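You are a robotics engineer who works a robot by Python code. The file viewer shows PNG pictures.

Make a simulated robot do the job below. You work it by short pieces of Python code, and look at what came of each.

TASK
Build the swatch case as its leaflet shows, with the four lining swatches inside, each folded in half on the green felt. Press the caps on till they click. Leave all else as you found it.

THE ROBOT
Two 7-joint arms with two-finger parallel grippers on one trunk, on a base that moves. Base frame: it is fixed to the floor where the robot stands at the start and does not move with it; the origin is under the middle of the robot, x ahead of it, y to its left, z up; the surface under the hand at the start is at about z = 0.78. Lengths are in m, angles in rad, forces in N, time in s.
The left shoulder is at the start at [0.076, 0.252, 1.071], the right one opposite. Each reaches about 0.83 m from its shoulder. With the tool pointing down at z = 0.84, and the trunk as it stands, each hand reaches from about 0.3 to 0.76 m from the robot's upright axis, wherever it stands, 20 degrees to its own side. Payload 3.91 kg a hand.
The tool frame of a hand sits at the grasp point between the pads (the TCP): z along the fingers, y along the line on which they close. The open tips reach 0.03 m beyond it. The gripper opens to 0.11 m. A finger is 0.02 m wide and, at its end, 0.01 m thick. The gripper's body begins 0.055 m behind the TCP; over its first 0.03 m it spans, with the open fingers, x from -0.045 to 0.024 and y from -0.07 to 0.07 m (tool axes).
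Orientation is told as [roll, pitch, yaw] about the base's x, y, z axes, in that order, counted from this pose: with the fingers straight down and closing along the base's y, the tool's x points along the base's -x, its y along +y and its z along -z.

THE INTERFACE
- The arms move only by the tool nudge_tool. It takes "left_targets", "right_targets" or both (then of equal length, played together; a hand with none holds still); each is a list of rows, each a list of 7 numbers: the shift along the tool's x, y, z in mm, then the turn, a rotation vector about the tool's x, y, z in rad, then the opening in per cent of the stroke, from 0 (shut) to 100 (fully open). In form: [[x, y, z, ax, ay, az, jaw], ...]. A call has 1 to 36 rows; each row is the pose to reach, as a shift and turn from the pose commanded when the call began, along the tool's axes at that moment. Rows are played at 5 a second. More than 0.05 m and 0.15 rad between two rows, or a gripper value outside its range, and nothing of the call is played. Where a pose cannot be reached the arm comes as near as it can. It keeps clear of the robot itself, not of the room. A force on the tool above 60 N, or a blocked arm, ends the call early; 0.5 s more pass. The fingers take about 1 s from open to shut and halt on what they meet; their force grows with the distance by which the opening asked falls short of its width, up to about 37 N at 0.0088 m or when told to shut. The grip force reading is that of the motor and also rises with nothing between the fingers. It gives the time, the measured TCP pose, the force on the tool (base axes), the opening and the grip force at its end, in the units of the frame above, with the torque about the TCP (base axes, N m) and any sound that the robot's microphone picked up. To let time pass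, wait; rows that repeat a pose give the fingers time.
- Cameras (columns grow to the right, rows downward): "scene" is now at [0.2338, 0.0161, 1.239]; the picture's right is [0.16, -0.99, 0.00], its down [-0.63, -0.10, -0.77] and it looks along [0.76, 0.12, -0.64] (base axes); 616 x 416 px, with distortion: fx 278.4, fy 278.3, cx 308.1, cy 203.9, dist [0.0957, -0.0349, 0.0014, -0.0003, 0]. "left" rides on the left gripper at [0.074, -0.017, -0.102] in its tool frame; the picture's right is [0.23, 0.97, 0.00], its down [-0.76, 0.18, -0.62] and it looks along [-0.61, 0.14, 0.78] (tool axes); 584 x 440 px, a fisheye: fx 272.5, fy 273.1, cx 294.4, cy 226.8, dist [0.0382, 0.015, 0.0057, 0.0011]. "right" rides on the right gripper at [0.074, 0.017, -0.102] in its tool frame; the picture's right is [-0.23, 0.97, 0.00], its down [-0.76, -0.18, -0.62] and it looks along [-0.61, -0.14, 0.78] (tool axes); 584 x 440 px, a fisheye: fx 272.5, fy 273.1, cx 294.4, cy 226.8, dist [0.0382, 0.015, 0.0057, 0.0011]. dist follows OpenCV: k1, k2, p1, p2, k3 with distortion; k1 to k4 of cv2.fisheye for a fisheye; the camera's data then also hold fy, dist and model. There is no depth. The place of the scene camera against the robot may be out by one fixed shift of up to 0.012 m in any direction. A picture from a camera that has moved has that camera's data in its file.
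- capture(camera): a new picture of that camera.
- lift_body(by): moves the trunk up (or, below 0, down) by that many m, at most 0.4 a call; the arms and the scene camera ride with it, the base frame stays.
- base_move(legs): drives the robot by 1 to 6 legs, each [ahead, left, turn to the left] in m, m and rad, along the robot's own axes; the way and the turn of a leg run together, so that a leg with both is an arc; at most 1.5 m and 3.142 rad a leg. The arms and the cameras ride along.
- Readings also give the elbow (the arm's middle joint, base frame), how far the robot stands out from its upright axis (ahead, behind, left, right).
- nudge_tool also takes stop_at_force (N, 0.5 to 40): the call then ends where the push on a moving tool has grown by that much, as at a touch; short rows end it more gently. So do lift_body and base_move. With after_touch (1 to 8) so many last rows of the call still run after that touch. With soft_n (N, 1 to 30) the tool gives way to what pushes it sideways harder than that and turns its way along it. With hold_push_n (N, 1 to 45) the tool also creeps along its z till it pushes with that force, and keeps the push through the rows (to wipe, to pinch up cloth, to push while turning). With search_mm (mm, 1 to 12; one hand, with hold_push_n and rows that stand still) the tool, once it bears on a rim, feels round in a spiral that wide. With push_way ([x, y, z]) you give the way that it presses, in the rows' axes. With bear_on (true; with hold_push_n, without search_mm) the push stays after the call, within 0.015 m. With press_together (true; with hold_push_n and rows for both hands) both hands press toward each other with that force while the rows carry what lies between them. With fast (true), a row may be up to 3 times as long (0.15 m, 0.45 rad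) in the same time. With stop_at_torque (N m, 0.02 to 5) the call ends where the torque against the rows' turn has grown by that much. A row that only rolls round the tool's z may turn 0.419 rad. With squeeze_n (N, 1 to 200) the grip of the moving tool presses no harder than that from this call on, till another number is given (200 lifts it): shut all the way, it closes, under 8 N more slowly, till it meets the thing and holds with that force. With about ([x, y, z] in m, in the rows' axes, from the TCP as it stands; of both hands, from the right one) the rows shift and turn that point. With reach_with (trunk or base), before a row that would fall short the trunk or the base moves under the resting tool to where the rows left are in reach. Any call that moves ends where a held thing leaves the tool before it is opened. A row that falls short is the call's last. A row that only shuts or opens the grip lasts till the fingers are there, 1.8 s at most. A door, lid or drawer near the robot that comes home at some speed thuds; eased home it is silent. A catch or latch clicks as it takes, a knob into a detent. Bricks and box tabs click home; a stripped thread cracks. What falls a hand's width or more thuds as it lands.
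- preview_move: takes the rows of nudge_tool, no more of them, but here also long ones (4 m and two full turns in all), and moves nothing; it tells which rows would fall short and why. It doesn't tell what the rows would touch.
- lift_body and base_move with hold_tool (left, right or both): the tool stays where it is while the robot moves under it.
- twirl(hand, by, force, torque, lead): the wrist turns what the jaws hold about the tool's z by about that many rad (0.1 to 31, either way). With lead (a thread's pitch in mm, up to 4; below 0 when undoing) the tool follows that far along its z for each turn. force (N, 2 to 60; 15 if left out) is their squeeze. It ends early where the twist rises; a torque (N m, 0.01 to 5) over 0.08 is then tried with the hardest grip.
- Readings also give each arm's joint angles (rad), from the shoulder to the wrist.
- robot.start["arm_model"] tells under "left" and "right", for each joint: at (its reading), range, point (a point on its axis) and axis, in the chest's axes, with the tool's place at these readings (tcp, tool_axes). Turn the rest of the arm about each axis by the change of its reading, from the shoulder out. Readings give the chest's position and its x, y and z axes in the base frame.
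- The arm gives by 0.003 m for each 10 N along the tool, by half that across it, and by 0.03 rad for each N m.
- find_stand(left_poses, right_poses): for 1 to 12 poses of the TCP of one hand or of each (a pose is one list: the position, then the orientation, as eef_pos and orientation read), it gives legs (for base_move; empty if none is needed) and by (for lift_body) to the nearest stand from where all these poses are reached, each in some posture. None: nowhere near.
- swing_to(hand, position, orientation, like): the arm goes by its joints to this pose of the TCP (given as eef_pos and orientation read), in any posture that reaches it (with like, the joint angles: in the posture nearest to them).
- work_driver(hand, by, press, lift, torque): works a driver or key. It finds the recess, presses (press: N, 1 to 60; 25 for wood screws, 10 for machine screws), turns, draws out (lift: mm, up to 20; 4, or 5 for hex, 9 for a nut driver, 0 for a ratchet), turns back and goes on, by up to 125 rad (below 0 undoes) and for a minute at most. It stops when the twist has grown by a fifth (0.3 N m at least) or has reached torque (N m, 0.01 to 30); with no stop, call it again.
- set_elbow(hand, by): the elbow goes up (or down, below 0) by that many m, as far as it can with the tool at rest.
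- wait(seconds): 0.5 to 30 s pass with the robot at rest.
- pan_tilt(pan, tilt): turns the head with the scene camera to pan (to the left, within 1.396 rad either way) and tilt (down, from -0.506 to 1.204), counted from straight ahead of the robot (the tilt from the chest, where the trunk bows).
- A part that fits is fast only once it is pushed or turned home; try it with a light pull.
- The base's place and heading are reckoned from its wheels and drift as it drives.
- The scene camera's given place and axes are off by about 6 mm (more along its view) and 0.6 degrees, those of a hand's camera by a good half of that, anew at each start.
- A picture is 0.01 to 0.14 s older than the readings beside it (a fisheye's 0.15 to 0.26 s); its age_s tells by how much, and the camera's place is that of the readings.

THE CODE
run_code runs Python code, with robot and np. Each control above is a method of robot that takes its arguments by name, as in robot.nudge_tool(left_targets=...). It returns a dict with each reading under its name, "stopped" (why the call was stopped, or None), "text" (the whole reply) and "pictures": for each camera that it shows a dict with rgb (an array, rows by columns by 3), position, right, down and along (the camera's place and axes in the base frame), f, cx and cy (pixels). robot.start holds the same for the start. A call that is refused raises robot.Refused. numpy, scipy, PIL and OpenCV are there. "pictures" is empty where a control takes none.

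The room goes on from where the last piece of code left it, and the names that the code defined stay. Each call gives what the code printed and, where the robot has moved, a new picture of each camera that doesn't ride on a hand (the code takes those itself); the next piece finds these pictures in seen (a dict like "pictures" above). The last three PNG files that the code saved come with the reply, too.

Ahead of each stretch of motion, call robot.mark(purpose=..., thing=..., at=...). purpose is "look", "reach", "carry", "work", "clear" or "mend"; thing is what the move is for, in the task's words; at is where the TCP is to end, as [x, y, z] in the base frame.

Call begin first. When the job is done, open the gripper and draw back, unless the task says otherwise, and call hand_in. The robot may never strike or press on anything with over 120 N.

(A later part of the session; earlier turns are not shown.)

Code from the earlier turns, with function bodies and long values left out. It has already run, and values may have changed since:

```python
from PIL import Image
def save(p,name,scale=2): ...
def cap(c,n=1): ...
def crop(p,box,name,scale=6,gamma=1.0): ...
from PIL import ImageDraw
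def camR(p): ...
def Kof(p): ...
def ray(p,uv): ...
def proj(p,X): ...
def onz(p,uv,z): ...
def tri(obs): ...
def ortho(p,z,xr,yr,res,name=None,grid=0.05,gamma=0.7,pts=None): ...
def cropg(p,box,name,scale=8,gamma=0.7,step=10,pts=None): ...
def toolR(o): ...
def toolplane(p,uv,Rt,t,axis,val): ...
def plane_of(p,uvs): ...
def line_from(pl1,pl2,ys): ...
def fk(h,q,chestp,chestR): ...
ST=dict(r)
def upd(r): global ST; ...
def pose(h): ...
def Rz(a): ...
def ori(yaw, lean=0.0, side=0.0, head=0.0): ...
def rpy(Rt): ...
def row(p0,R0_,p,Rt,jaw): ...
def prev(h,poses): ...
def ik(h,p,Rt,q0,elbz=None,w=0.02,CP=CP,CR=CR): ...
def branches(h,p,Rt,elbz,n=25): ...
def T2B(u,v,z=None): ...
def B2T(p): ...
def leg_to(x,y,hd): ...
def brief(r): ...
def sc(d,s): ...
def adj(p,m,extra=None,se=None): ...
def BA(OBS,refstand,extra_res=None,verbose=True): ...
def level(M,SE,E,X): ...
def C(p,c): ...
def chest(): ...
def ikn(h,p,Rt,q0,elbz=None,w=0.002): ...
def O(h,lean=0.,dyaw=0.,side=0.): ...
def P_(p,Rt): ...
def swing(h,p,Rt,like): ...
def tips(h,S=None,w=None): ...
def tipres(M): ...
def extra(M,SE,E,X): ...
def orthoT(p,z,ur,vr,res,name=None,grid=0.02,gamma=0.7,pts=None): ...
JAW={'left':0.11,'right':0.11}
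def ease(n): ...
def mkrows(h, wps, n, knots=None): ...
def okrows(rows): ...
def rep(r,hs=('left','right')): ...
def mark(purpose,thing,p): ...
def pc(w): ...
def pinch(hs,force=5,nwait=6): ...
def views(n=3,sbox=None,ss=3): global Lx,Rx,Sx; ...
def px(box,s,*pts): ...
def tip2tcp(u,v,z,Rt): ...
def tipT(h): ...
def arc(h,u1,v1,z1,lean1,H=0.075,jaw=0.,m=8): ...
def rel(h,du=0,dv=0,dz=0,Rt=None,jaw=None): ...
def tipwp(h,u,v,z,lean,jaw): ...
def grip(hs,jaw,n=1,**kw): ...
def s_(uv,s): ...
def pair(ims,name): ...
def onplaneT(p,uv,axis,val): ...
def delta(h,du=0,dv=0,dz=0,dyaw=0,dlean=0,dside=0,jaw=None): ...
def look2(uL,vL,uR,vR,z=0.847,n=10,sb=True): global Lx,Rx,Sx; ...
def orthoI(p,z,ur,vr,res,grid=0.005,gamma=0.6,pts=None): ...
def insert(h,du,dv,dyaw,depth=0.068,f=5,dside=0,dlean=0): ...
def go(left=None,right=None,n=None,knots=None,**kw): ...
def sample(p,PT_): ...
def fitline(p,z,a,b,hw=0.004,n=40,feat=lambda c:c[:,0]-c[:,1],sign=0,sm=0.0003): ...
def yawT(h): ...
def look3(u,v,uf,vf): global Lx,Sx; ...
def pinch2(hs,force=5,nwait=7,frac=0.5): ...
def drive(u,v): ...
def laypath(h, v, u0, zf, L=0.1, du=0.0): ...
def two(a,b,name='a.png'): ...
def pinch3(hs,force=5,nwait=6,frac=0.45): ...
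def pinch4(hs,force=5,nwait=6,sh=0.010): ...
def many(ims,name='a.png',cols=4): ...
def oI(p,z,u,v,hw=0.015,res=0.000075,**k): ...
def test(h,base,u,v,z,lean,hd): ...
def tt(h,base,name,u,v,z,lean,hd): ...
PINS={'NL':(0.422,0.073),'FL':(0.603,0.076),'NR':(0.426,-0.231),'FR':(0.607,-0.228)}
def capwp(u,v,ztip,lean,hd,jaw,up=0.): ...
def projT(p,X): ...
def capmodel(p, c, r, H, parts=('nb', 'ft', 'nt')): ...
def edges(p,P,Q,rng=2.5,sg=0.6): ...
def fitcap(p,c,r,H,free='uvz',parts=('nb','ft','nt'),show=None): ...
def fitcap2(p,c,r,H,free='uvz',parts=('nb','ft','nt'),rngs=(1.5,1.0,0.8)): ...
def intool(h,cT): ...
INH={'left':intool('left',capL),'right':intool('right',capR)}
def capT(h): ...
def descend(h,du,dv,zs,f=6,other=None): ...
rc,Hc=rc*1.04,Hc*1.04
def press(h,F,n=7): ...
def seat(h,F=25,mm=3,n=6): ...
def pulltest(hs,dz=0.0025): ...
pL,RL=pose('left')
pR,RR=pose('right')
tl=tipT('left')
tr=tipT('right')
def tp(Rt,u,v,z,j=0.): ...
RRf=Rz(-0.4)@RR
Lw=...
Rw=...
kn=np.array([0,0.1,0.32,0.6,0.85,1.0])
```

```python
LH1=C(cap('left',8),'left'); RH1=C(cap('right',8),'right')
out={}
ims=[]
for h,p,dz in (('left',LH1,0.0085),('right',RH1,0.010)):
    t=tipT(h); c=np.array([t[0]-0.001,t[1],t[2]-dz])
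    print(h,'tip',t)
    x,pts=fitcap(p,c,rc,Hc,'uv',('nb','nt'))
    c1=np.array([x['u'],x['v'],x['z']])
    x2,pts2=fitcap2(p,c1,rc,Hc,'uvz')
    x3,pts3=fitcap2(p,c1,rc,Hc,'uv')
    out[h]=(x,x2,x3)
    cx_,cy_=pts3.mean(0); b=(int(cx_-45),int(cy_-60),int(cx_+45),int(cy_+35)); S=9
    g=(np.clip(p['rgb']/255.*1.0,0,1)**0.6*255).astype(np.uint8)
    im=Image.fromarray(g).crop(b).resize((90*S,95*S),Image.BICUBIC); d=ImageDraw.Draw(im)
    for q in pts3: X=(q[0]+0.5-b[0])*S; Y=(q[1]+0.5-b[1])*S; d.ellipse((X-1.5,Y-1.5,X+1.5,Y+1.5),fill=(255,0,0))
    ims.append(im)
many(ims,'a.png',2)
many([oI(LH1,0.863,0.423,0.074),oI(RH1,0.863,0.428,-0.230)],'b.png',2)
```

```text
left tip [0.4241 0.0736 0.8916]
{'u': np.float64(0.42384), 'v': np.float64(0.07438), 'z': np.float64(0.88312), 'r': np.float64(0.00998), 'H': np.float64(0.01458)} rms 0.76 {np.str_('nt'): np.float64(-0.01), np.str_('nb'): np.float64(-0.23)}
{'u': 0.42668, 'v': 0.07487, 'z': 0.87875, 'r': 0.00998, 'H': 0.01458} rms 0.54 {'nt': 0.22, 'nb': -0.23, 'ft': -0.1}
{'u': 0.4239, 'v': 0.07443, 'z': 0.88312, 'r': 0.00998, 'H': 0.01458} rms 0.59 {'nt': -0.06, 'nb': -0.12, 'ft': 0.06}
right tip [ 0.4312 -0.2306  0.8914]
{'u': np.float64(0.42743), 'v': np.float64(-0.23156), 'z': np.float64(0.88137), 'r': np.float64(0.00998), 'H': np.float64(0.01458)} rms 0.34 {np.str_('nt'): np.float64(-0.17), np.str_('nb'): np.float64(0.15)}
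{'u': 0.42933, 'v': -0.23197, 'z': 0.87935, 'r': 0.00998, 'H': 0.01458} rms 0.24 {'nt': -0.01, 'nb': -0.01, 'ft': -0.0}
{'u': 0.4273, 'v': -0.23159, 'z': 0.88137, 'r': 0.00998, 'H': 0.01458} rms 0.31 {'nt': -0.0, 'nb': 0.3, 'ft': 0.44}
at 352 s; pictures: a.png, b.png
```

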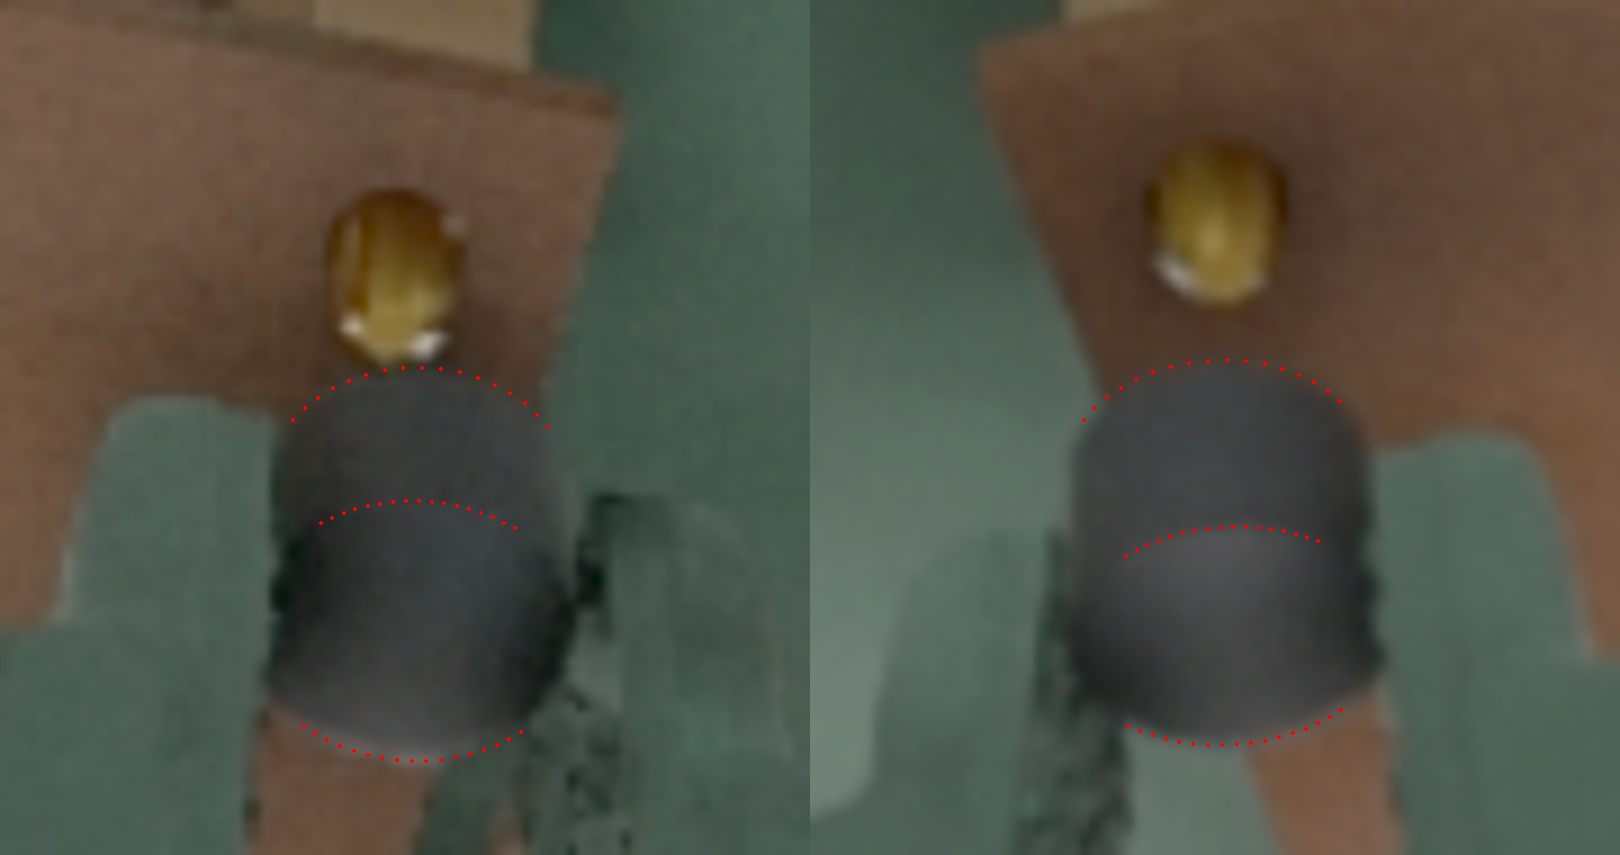

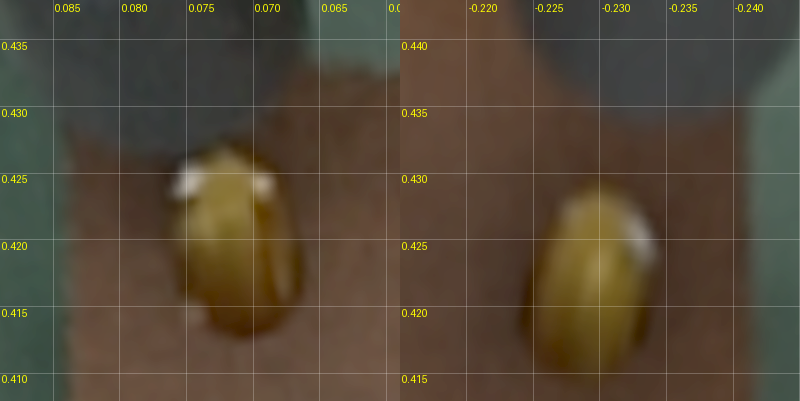

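```python
INH['left']=intool('left',(0.4243,0.0745,0.8826)); INH['right']=intool('right',(0.4278,-0.2317,0.8808))
print(INH)
Lw=[delta('left',0.0,-0.0026,-0.0115)]; Rw=[delta('right',-0.0015,0.002,-0.010)]
mark('carry','black caps',Rw[-1][0])
r=go(left=Lw,right=Rw,n=4)
LH2=C(cap('left',8),'left'); RH2=C(cap('right',8),'right')
print(capT('left'),capT('right'))
def pinover(p,c,zl=0.853,rp=0.005):
    # crop with the cap's axis and the pin it would stand on drawn in
    th=np.linspace(0,2*np.pi,40)
    P=np.vstack([np.c_[c[0]+rp*np.cos(th),c[1]+rp*np.sin(th),np.full(40,zl)],np.c_[c[0]+0.0025*np.cos(th),c[1]+0.0025*np.sin(th),np.full(40,0.863)],np.c_[c[0]+rc*np.cos(th),c[1]+rc*np.sin(th),np.full(40,c[2])]])
    pts=projT(p,P); cx_,cy_=pts.mean(0); b=(int(cx_-35),int(cy_-35),int(cx_+35),int(cy_+35)); S=11
    g=(np.clip(p['rgb']/255.*1.0,0,1)**0.6*255).astype(np.uint8)
    im=Image.fromarray(g).crop(b).resize((70*S,70*S),Image.BICUBIC); d=ImageDraw.Draw(im)
    for i,q in enumerate(pts):
        X=(q[0]+0.5-b[0])*S; Y=(q[1]+0.5-b[1])*S; d.ellipse((X-1.5,Y-1.5,X+1.5,Y+1.5),fill=[(0,255,255),(0,255,0),(255,0,0)][i//40])
    return im
many([pinover(LH1,(0.4243,0.0722,0.8826)),pinover(RH1,(0.4265,-0.23,0.8808)),pinover(LH2,capT('left')),pinover(RH2,capT('right'))],'a.png',2)
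```

```text
{'left': array([0.0009, 0.0009, 0.039 ]), 'right': array([ 0.0064, -0.0011,  0.0391])}
left T [0.4206 0.0714 0.9103] o [0.002, -0.122, 0.07] F [-0.1 -0.2 -0.1] M [ 0.03 -0.    0.01] w 0.0184 g 36.3 q [ 2.09 -0.02 -1.49  1.73  1.44 -1.67  1.73]
right T [ 0.4208 -0.229   0.9099] o [-0.002, -0.302, 0.084] F [0.9 0.1 0.1] M [-0.01  0.12  0.01] w 0.0187 g 37.3 q [ 1.8   1.56 -1.22  2.33 -1.76  1.39 -2.36]
left joints allow a turn about the tool's z of: [4.712, -1.222]
right joints allow a turn about the tool's z of: [5.236, -0.524]
stops so far: 1
clock 353.2 stopped None
[0.4244 0.0724 0.8715] [ 0.4263 -0.2301  0.8707]
at 353 s; pictures: scene, a.png
```

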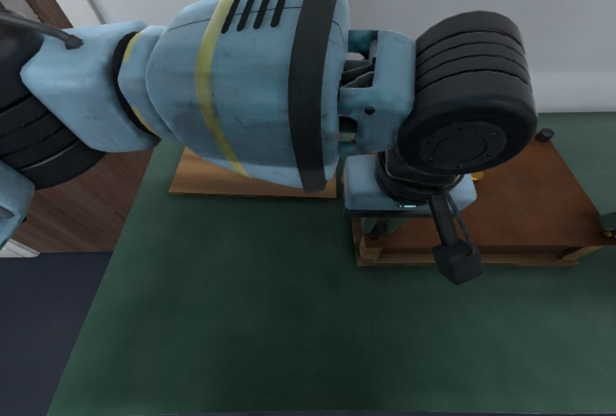

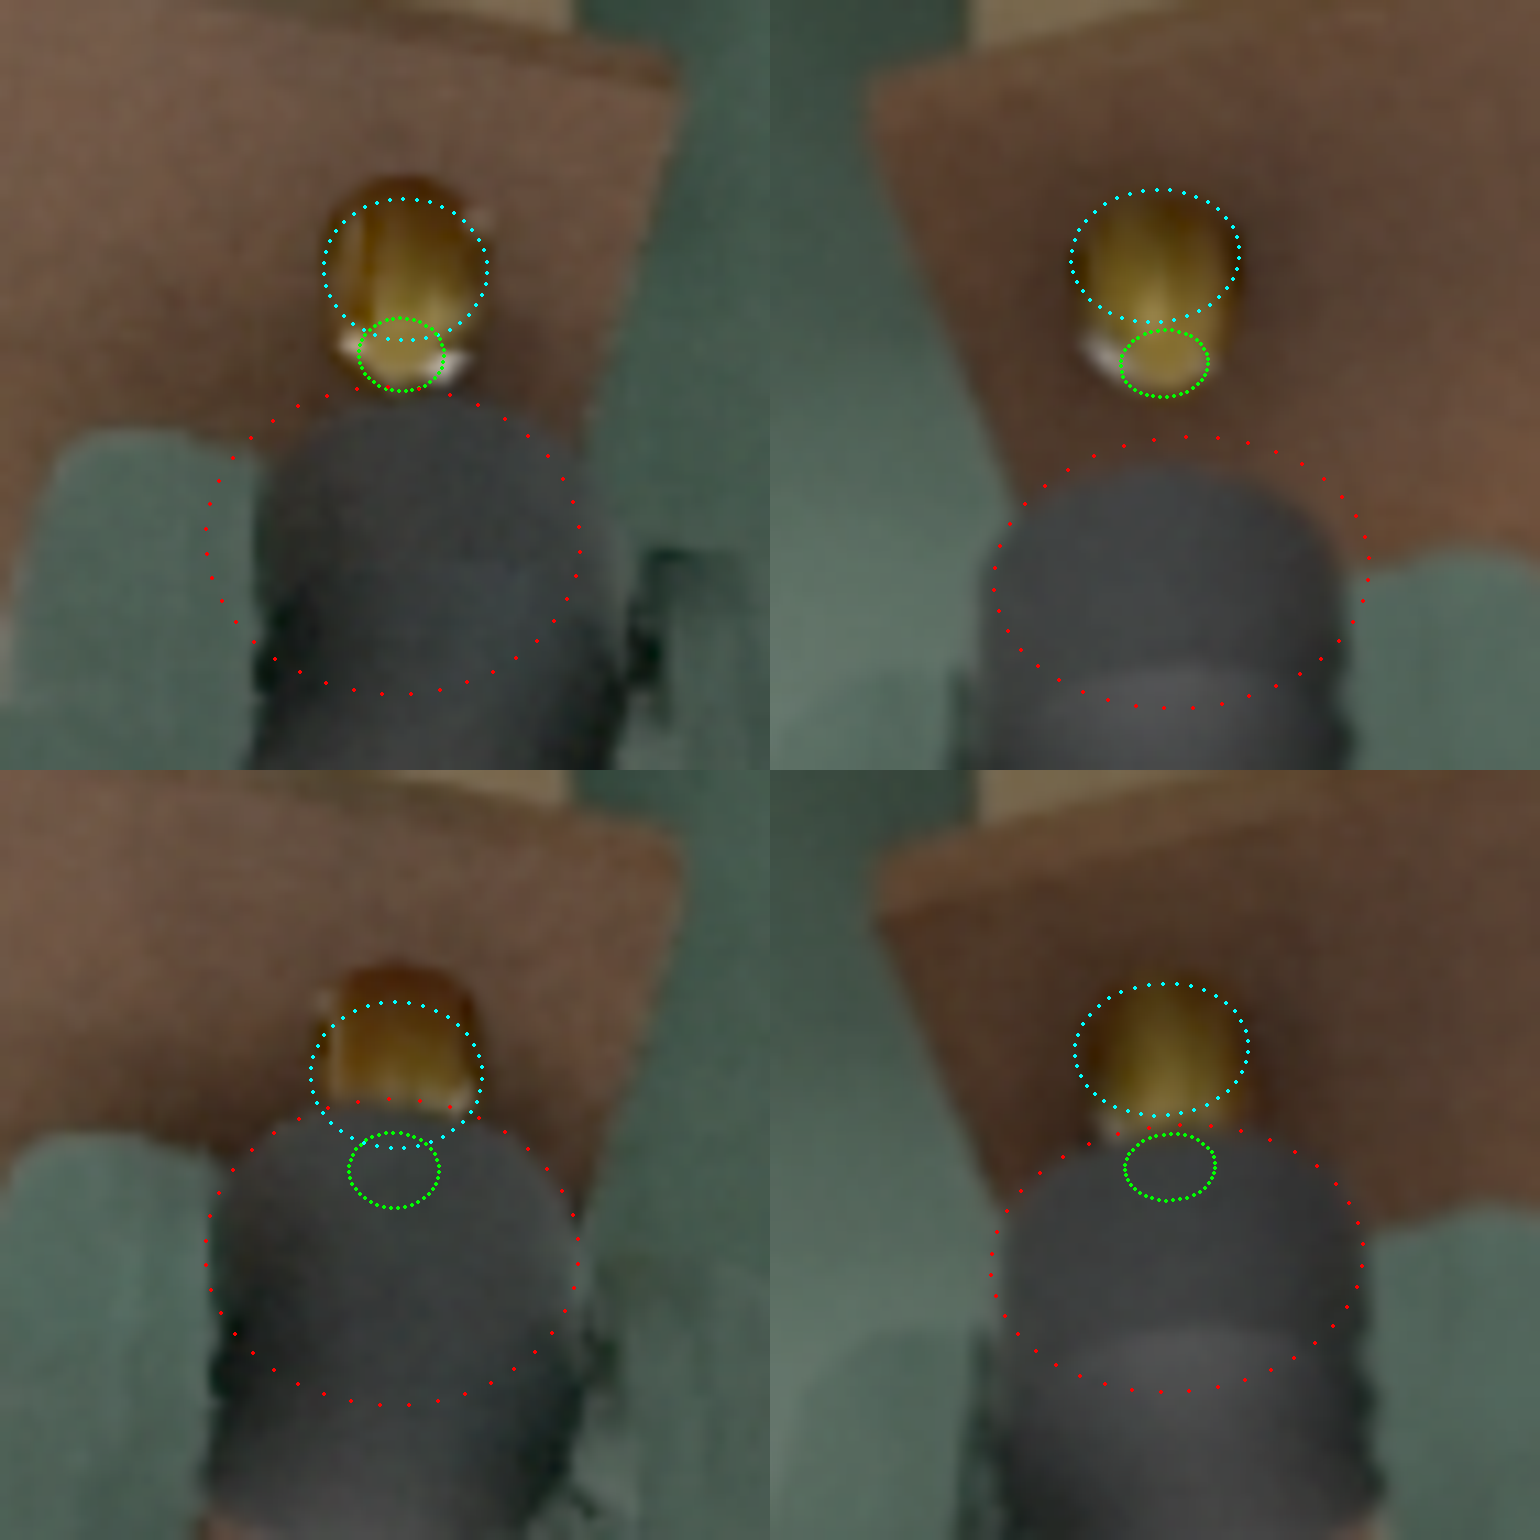

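```python
def drows(h,du,dv,zs):
    p0,R0_=pose(h); rows=[]
    for z in zs:
        p,Rt,j=delta(h,du,dv,-z); rows.append([float(x) for x in row(p0,R0_,p,Rt,j)])
    return rows
fr=np.linspace(0,1,11)[1:]
mark('work','black caps',delta('left',0,0,-0.016)[0])
r=upd(robot.nudge_tool(left_targets=drows('left',-0.0008,0,fr*0.016),right_targets=drows('right',-0.0004,0,fr*0.0152),stop_at_force=6)); rep(r)
print(capT('left'),capT('right'))
LH3=C(cap('left',5),'left'); RH3=C(cap('right',5),'right')
many([pinover(LH3,capT('left')),pinover(RH3,capT('right'))],'a.png',2)
```

```text
left T [0.4192 0.0718 0.8951] o [0.0, -0.122, 0.07] F [-1.9  0.1  1.8] M [0.09 0.06 0.01] w 0.0184 g 36.3 q [ 2.07 -0.02 -1.52  1.73  1.41 -1.66  1.74]
right T [ 0.4195 -0.2287  0.8949] o [0.0, -0.303, 0.082] F [1.1 0.2 1.1] M [-0.01  0.15  0.01] w 0.0187 g 37.6 q [ 1.77  1.56 -1.24  2.33 -1.8   1.35 -2.35]
left joints allow a turn about the tool's z of: [4.712, -1.396]
right joints allow a turn about the tool's z of: [5.236, -0.524]
stops so far: 1
clock 355.6 stopped None
[0.4231 0.0727 0.8563] [ 0.425  -0.2297  0.8557]
at 356 s; pictures: scene, a.png
```

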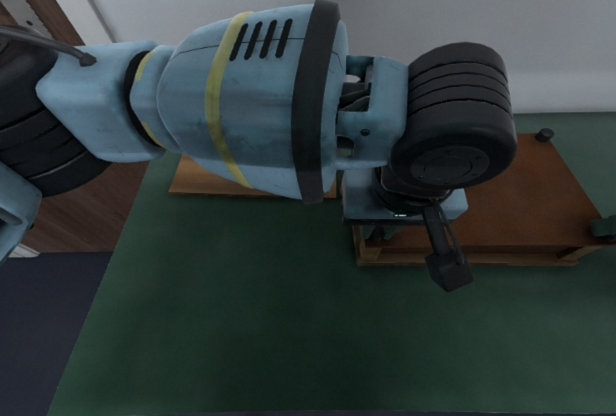

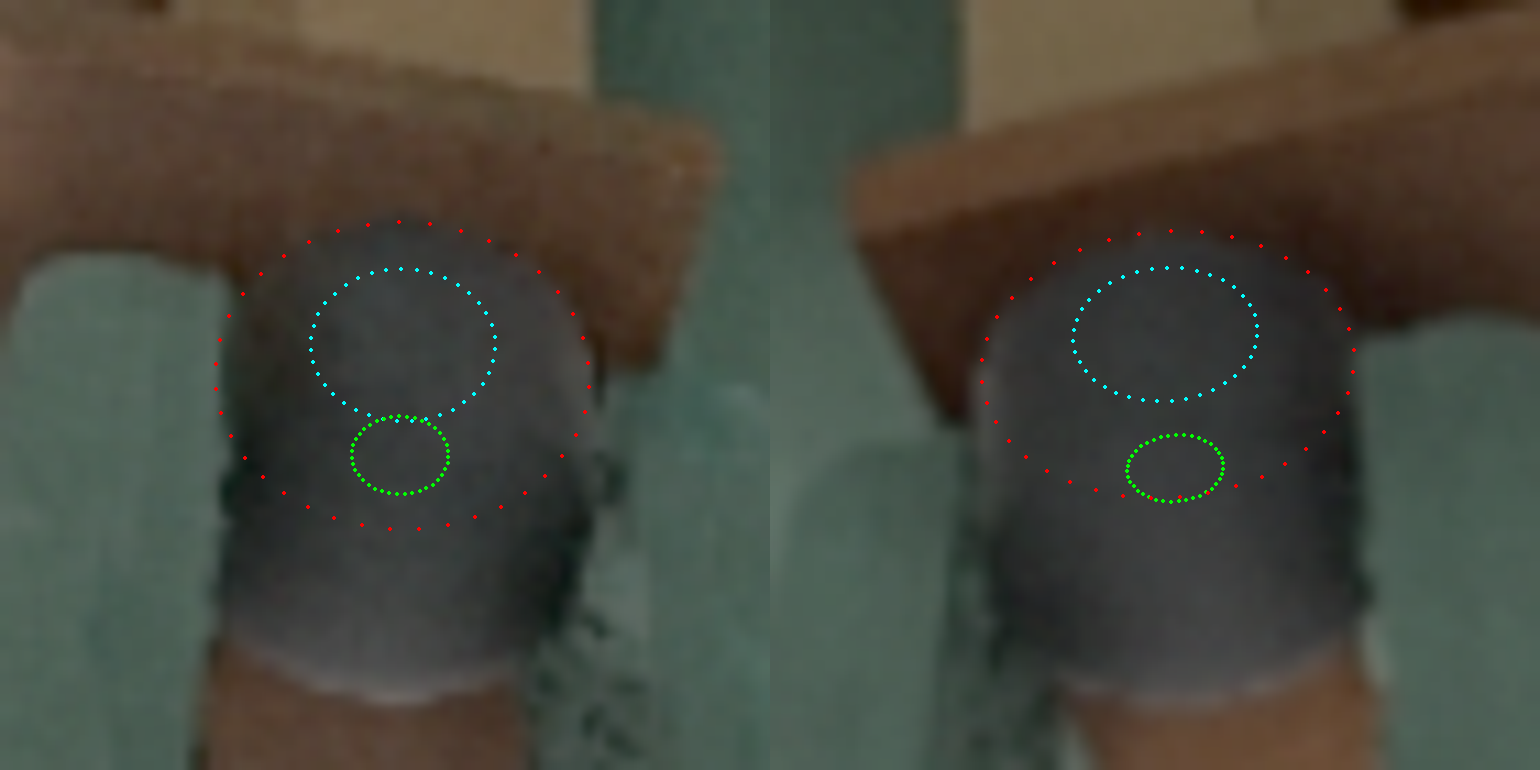

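```python
mark('work','black cap',delta('right',0,0,-0.003)[0])
r=press('right',25); print(capT('right'))
```

```text
right T [ 0.4198 -0.2286  0.8945] o [-0.002, -0.316, 0.082] F [-1.4 -1.2 26.7] M [-0.06  0.13  0.02] w 0.0187 g 37.7 q [ 1.76  1.56 -1.24  2.33 -1.81  1.33 -2.35]
left_mean force: [-0.23, -0.8, 0.75]
right_mean force: [-0.86, -0.26, 20.65]
right joints allow a turn about the tool's z of: [5.236, -0.524]
stops so far: 1
clock 357.2 stopped None
[ 0.4259 -0.2297  0.8554]
at 357 s; pictures: scene
```

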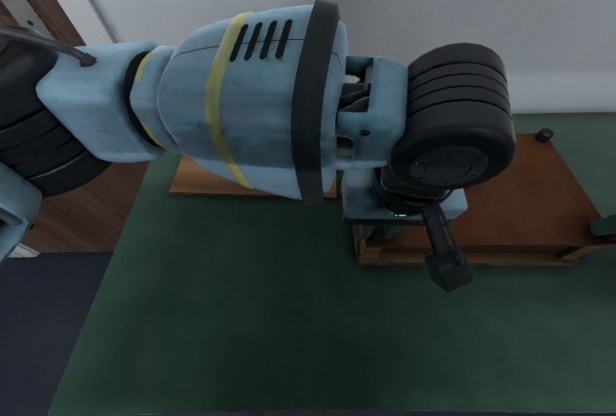

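```python
RH4=C(cap('right',6),'right'); LH4=C(cap('left',6),'left')
many([pinover(RH3,capT('right')),pinover(RH4,capT('right'))],'a.png',2)
views(2)
print(r['text'][-900:])
```

```text
0.01, 0.01]
left_gripper_width: 0.0184
left_grip_force: 37.2
left_joint angles: [2.065, -0.016, -1.517, 1.733, 1.408, -1.653, 1.735]
left_elbow: [0.3921, 0.4102, 1.0651]
right_eef_pos: [0.436, -0.1959, 0.8945]
right_orientation: [-0.002, -0.316, 0.082]
right_ft_force: [-1.3, -1.3, 26.7]
right_mean force: [-0.86, -0.26, 20.65]
right_ft_torque: [-0.07, 0.13, 0.02]
right_gripper_width: 0.0187
right_grip_force: 37.7
right_joint angles: [1.763, 1.562, -1.237, 2.334, -1.808, 1.333, -2.351]
right_elbow: [0.1522, -0.4108, 1.078]
right joints allow a turn about the tool's z of: [5.236, -0.524]
trunk travel left (down, up): [-0.341, 0.173]
robot x, y, heading: [0.0007, 0.1626, 0.073]
stands out: [0.46, 0.31, 0.31, 0.65]
chest position: [0.0582, 0.1691, 1.0901]
chest axes: [[0.8542, 0.0623, -0.5161], [-0.0733, 0.9973, -0.001], [0.5147, 0.0387, 0.8565]]
head pan, tilt: [-0.002, 1.0]
stops so far: 1
at 357 s; pictures: a.png, b.png
```

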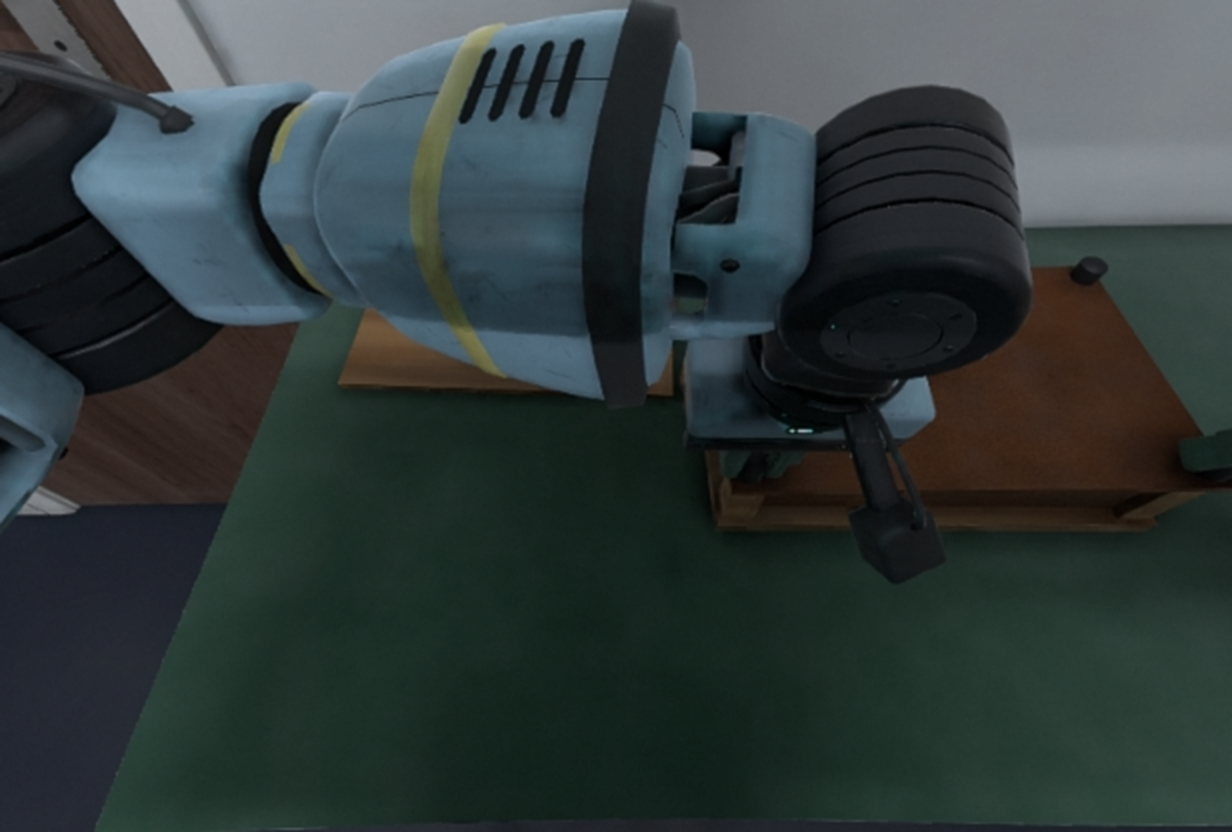

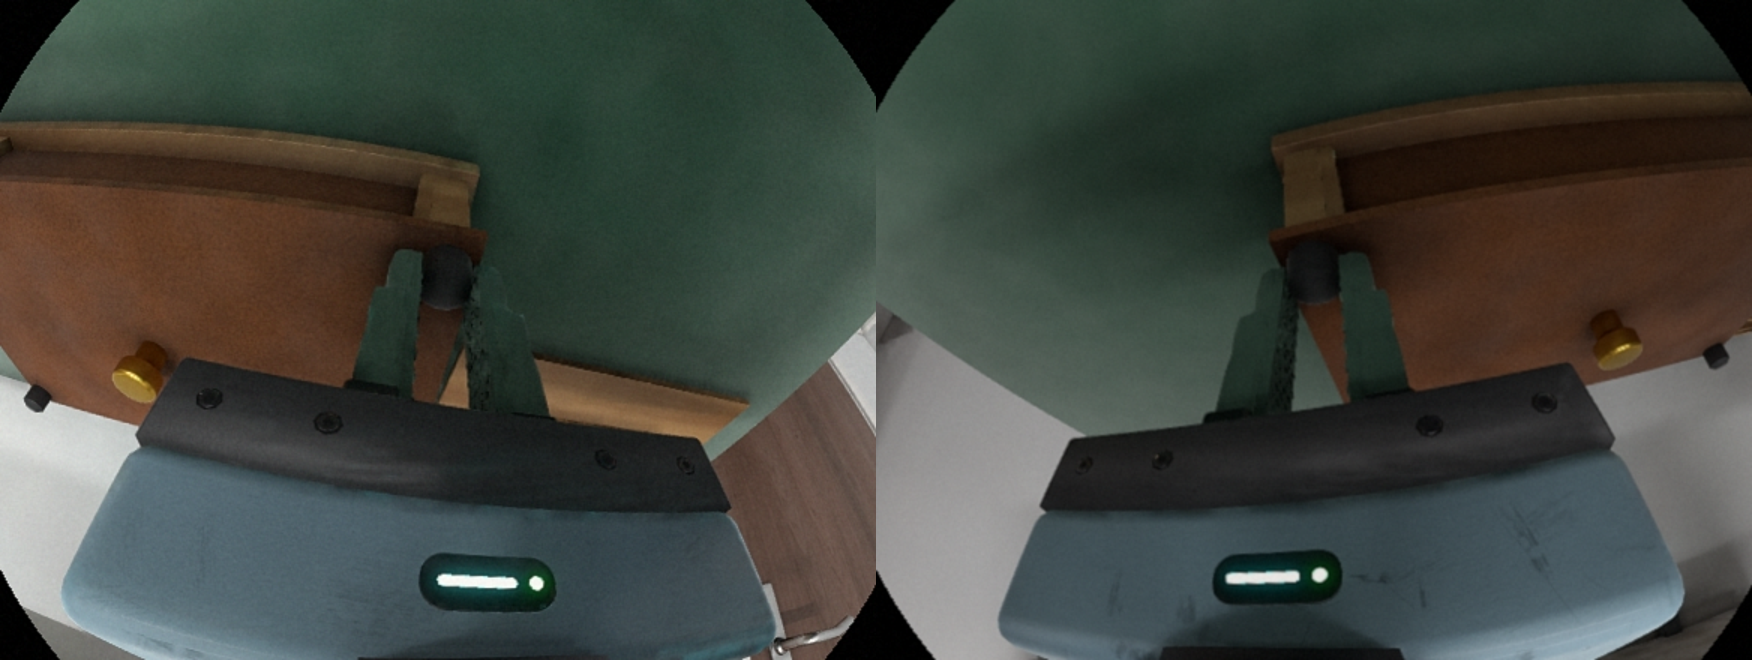

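```python
many([pinover(RH3,capT('right')),pinover(RH4,capT('right'))],'c.png',2)
```

```text
at 357 s; pictures: c.png
```

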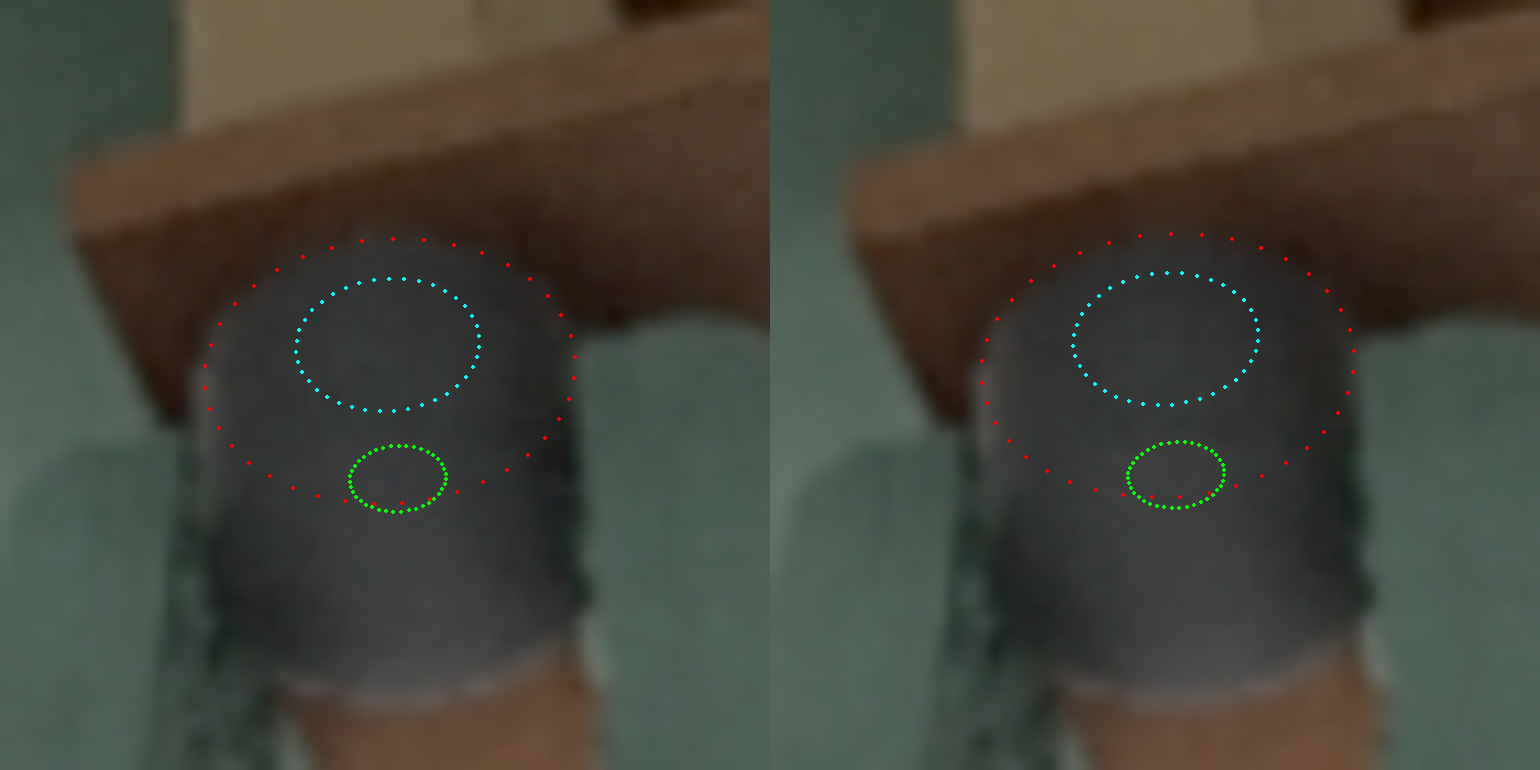

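```python
r=press('right',36,n=6); print(capT('right'))
```

```text
right T [ 0.4196 -0.2286  0.8909] o [-0.004, -0.323, 0.082] F [-1.9 -1.9 33.9] M [-0.01  0.14 -0.03] w 0.0189 g 36.7 q [ 1.75  1.57 -1.24  2.34 -1.82  1.32 -2.35]
left_mean force: [0.67, -0.83, 0.48]
right_mean force: [-1.79, -1.53, 31.6]
right joints allow a turn about the tool's z of: [5.236, -0.524]
heard: snap
stops so far: 1
clock 358.7 stopped None
[ 0.4259 -0.2298  0.8518]
at 359 s; pictures: scene
```

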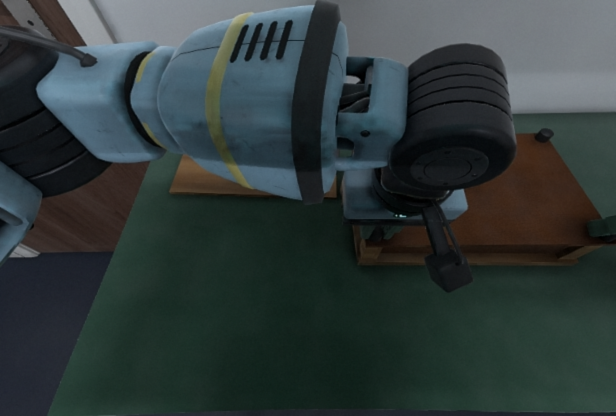

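```python
mark('work','black cap',delta('left',0,0,-0.004)[0])
r=press('left',34,n=8); print(capT('left')); print(B2T(r['right_ft_force']))
```

```text
left T [0.4186 0.0722 0.893 ] o [-0.009, -0.134, 0.071] F [ 1.8  1.4 33.5] M [ 0.05  0.01 -0.01] w 0.0185 g 36.9 q [ 2.06 -0.01 -1.52  1.74  1.39 -1.65  1.74]
left_mean force: [1.59, 1.1, 26.32]
right_mean force: [0.29, -2.31, 32.73]
left joints allow a turn about the tool's z of: [4.712, -1.396]
heard: snap
stops so far: 1
clock 360.4 stopped None
[0.4229 0.0727 0.8542]
[ 0.7066 -2.5614 32.6   ]
at 360 s; pictures: scene
```

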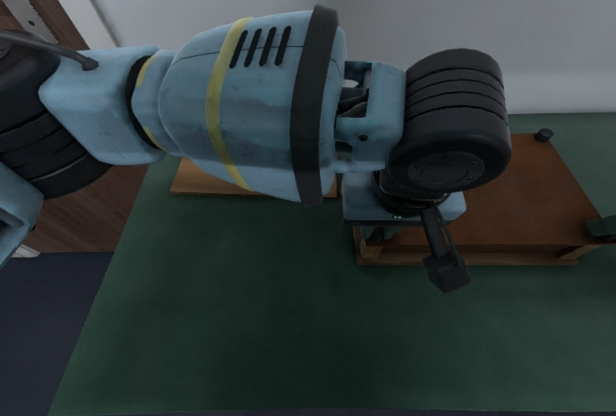

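```python
LH5=C(cap('left',4),'left'); RH5=C(cap('right',4),'right')
z0={h:capT(h) for h in ('left','right')}
mark('work','black caps',delta('left',0,0,0.005)[0])
b_=pulltest(['left','right'],0.0055)
print({h:(capT(h)-z0[h]).round(4) for h in z0})
LH6=C(cap('left',4),'left'); RH6=C(cap('right',4),'right')
many([pinover(LH5,z0['left']),pinover(RH5,z0['right']),pinover(LH6,capT('left')),pinover(RH6,capT('right'))],'a.png',2)
```

```text
left T [0.4187 0.0721 0.893 ] o [-0.007, -0.131, 0.07] F [ 0.6  1.6 22.3] M [-0.01 -0.04 -0.01] w 0.0185 g 37.0 q [ 2.06 -0.01 -1.52  1.74  1.4  -1.65  1.74]
right T [ 0.4197 -0.2286  0.8909] o [-0.002, -0.32, 0.082] F [ 0.8 -1.3 19.7] M [-0.01  0.04  0.01] w 0.0187 g 37.2 q [ 1.75  1.56 -1.24  2.34 -1.82  1.32 -2.35]
left_mean force: [0.42, 1.42, 22.47]
right_mean force: [0.91, -1.14, 20.07]
left joints allow a turn about the tool's z of: [4.712, -1.396]
right joints allow a turn about the tool's z of: [5.236, -0.524]
stops so far: 1
clock 361.5 stopped None
{'left': array([-0., -0., -0.]), 'right': array([-0.0001, -0.    ,  0.0001])}
at 362 s; pictures: scene, a.png
```

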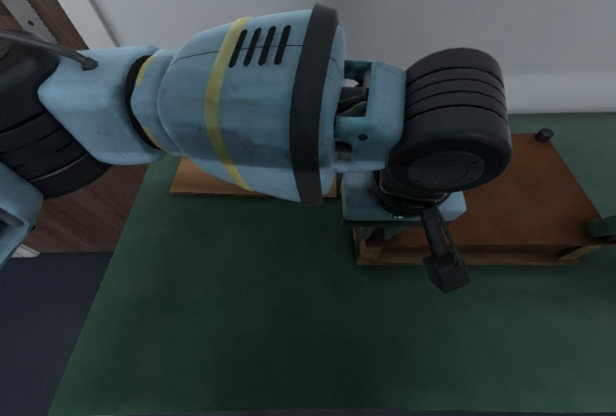

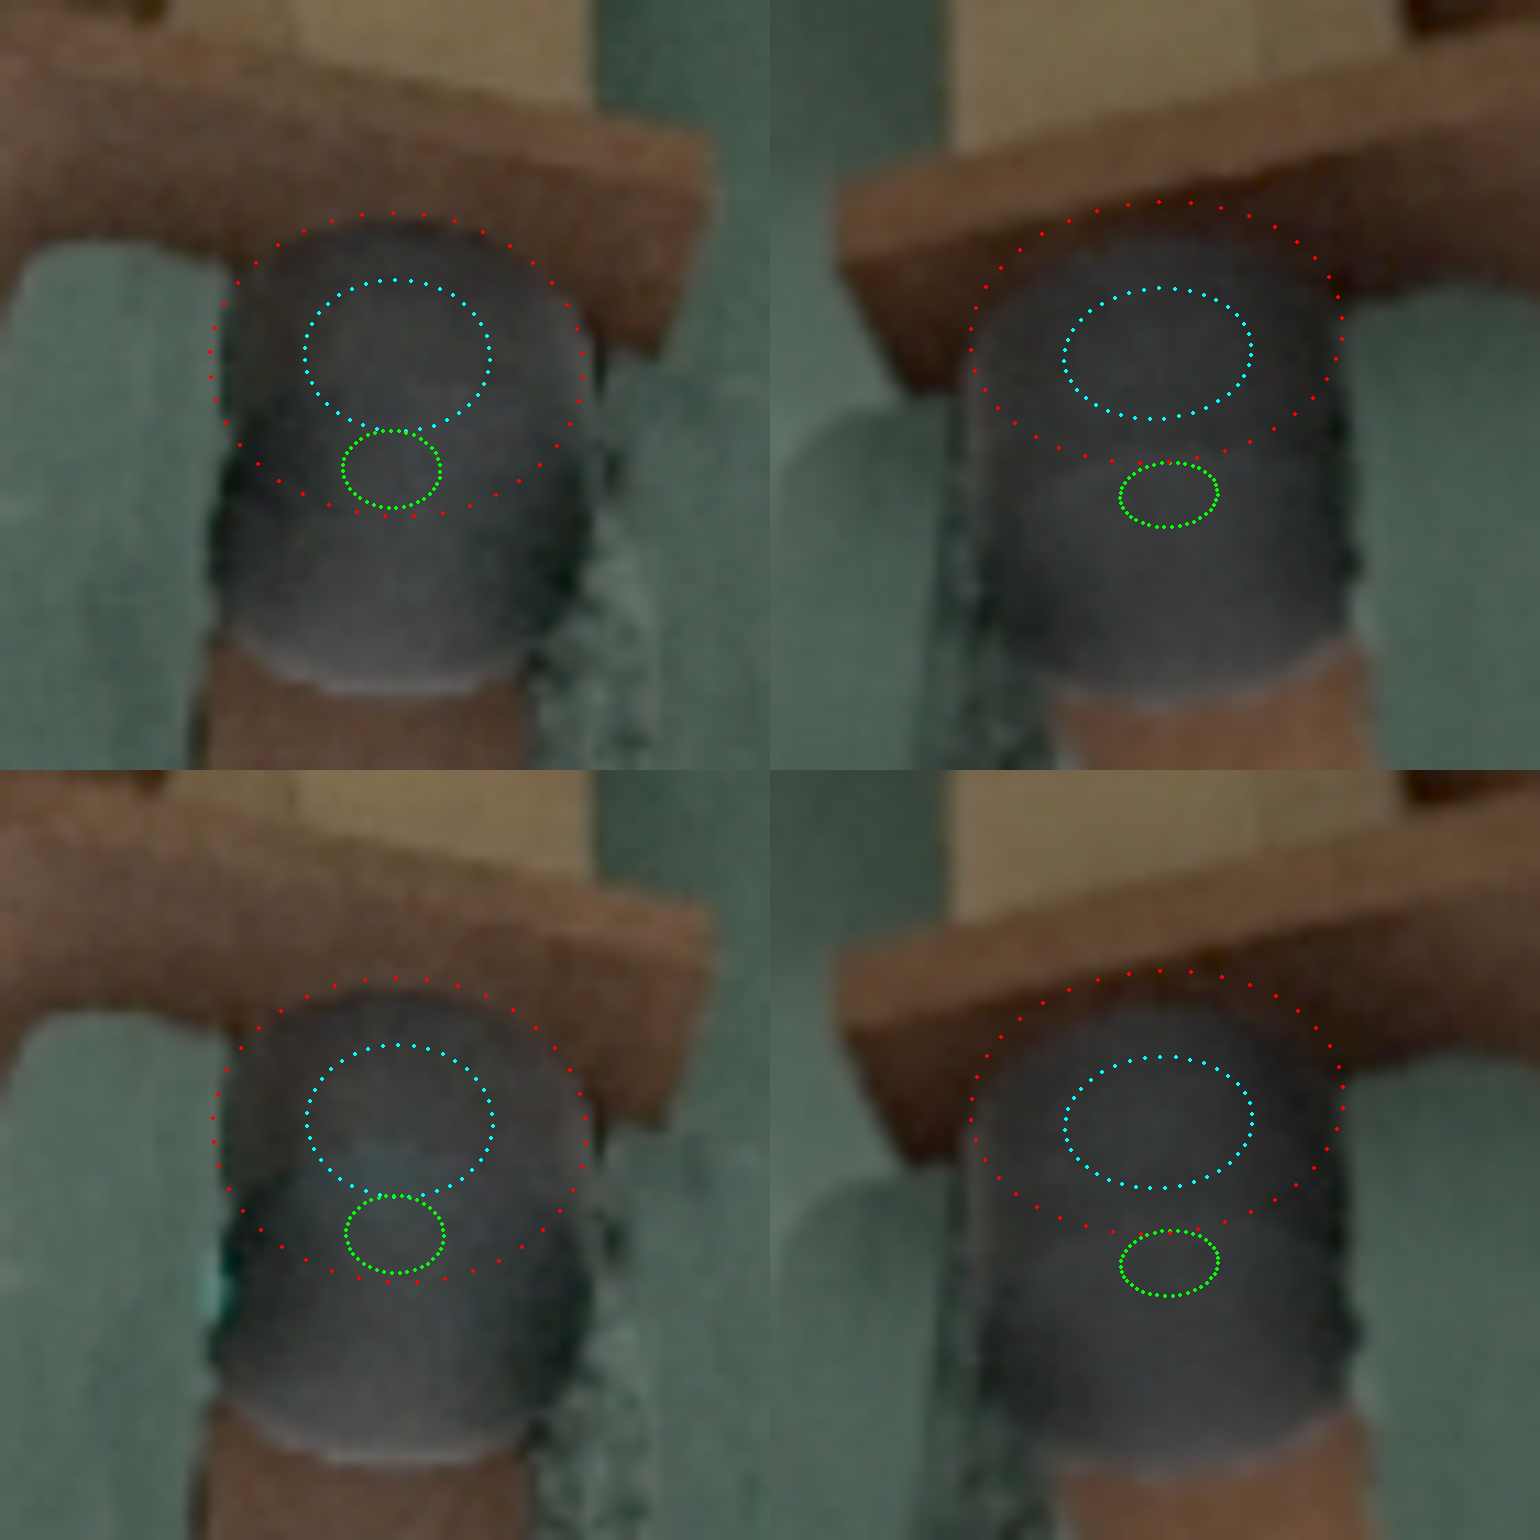

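```python
args={}
for h,dz in (('left',0.0115),('right',0.0105)):
    p,R_=pose(h)
    args[h+'_targets']=[[float(x) for x in row(p,R_,p+np.array([0,0,z]),R_,0.)] for z in (dz*0.35,dz*0.7,dz*0.9,dz,dz,dz)]
r=upd(robot.nudge_tool(**args)); rep(r)
print({h:(capT(h)-z0[h]).round(4) for h in z0})
LH7=C(cap('left',4),'left'); RH7=C(cap('right',4),'right')
many([pinover(LH5,z0['left']),pinover(RH5,z0['right']),pinover(LH7,capT('left')),pinover(RH7,capT('right'))],'a.png',2)
```

```text
left T [0.4191 0.0719 0.8933] o [-0.003, -0.124, 0.07] F [-2.4  0.5 -2.8] M [-0.09 -0.02 -0.01] w 0.0185 g 37.3 q [ 2.06 -0.01 -1.51  1.74  1.4  -1.66  1.74]
right T [ 0.4201 -0.2286  0.8912] o [0.0, -0.307, 0.082] F [ 0.7  0.1 -1. ] M [ 0.01  0.04 -0.01] w 0.0187 g 37.6 q [ 1.75  1.56 -1.23  2.33 -1.81  1.34 -2.35]
left_mean force: [-2.56, 0.26, -3.11]
right_mean force: [1.08, 0.45, -0.73]
left joints allow a turn about the tool's z of: [4.712, -1.396]
right joints allow a turn about the tool's z of: [5.236, -0.524]
stops so far: 1
clock 362.9 stopped None
{'left': array([ 0.0001, -0.    ,  0.0003]), 'right': array([-0.0002,  0.    ,  0.0003])}
at 363 s; pictures: scene, a.png
```

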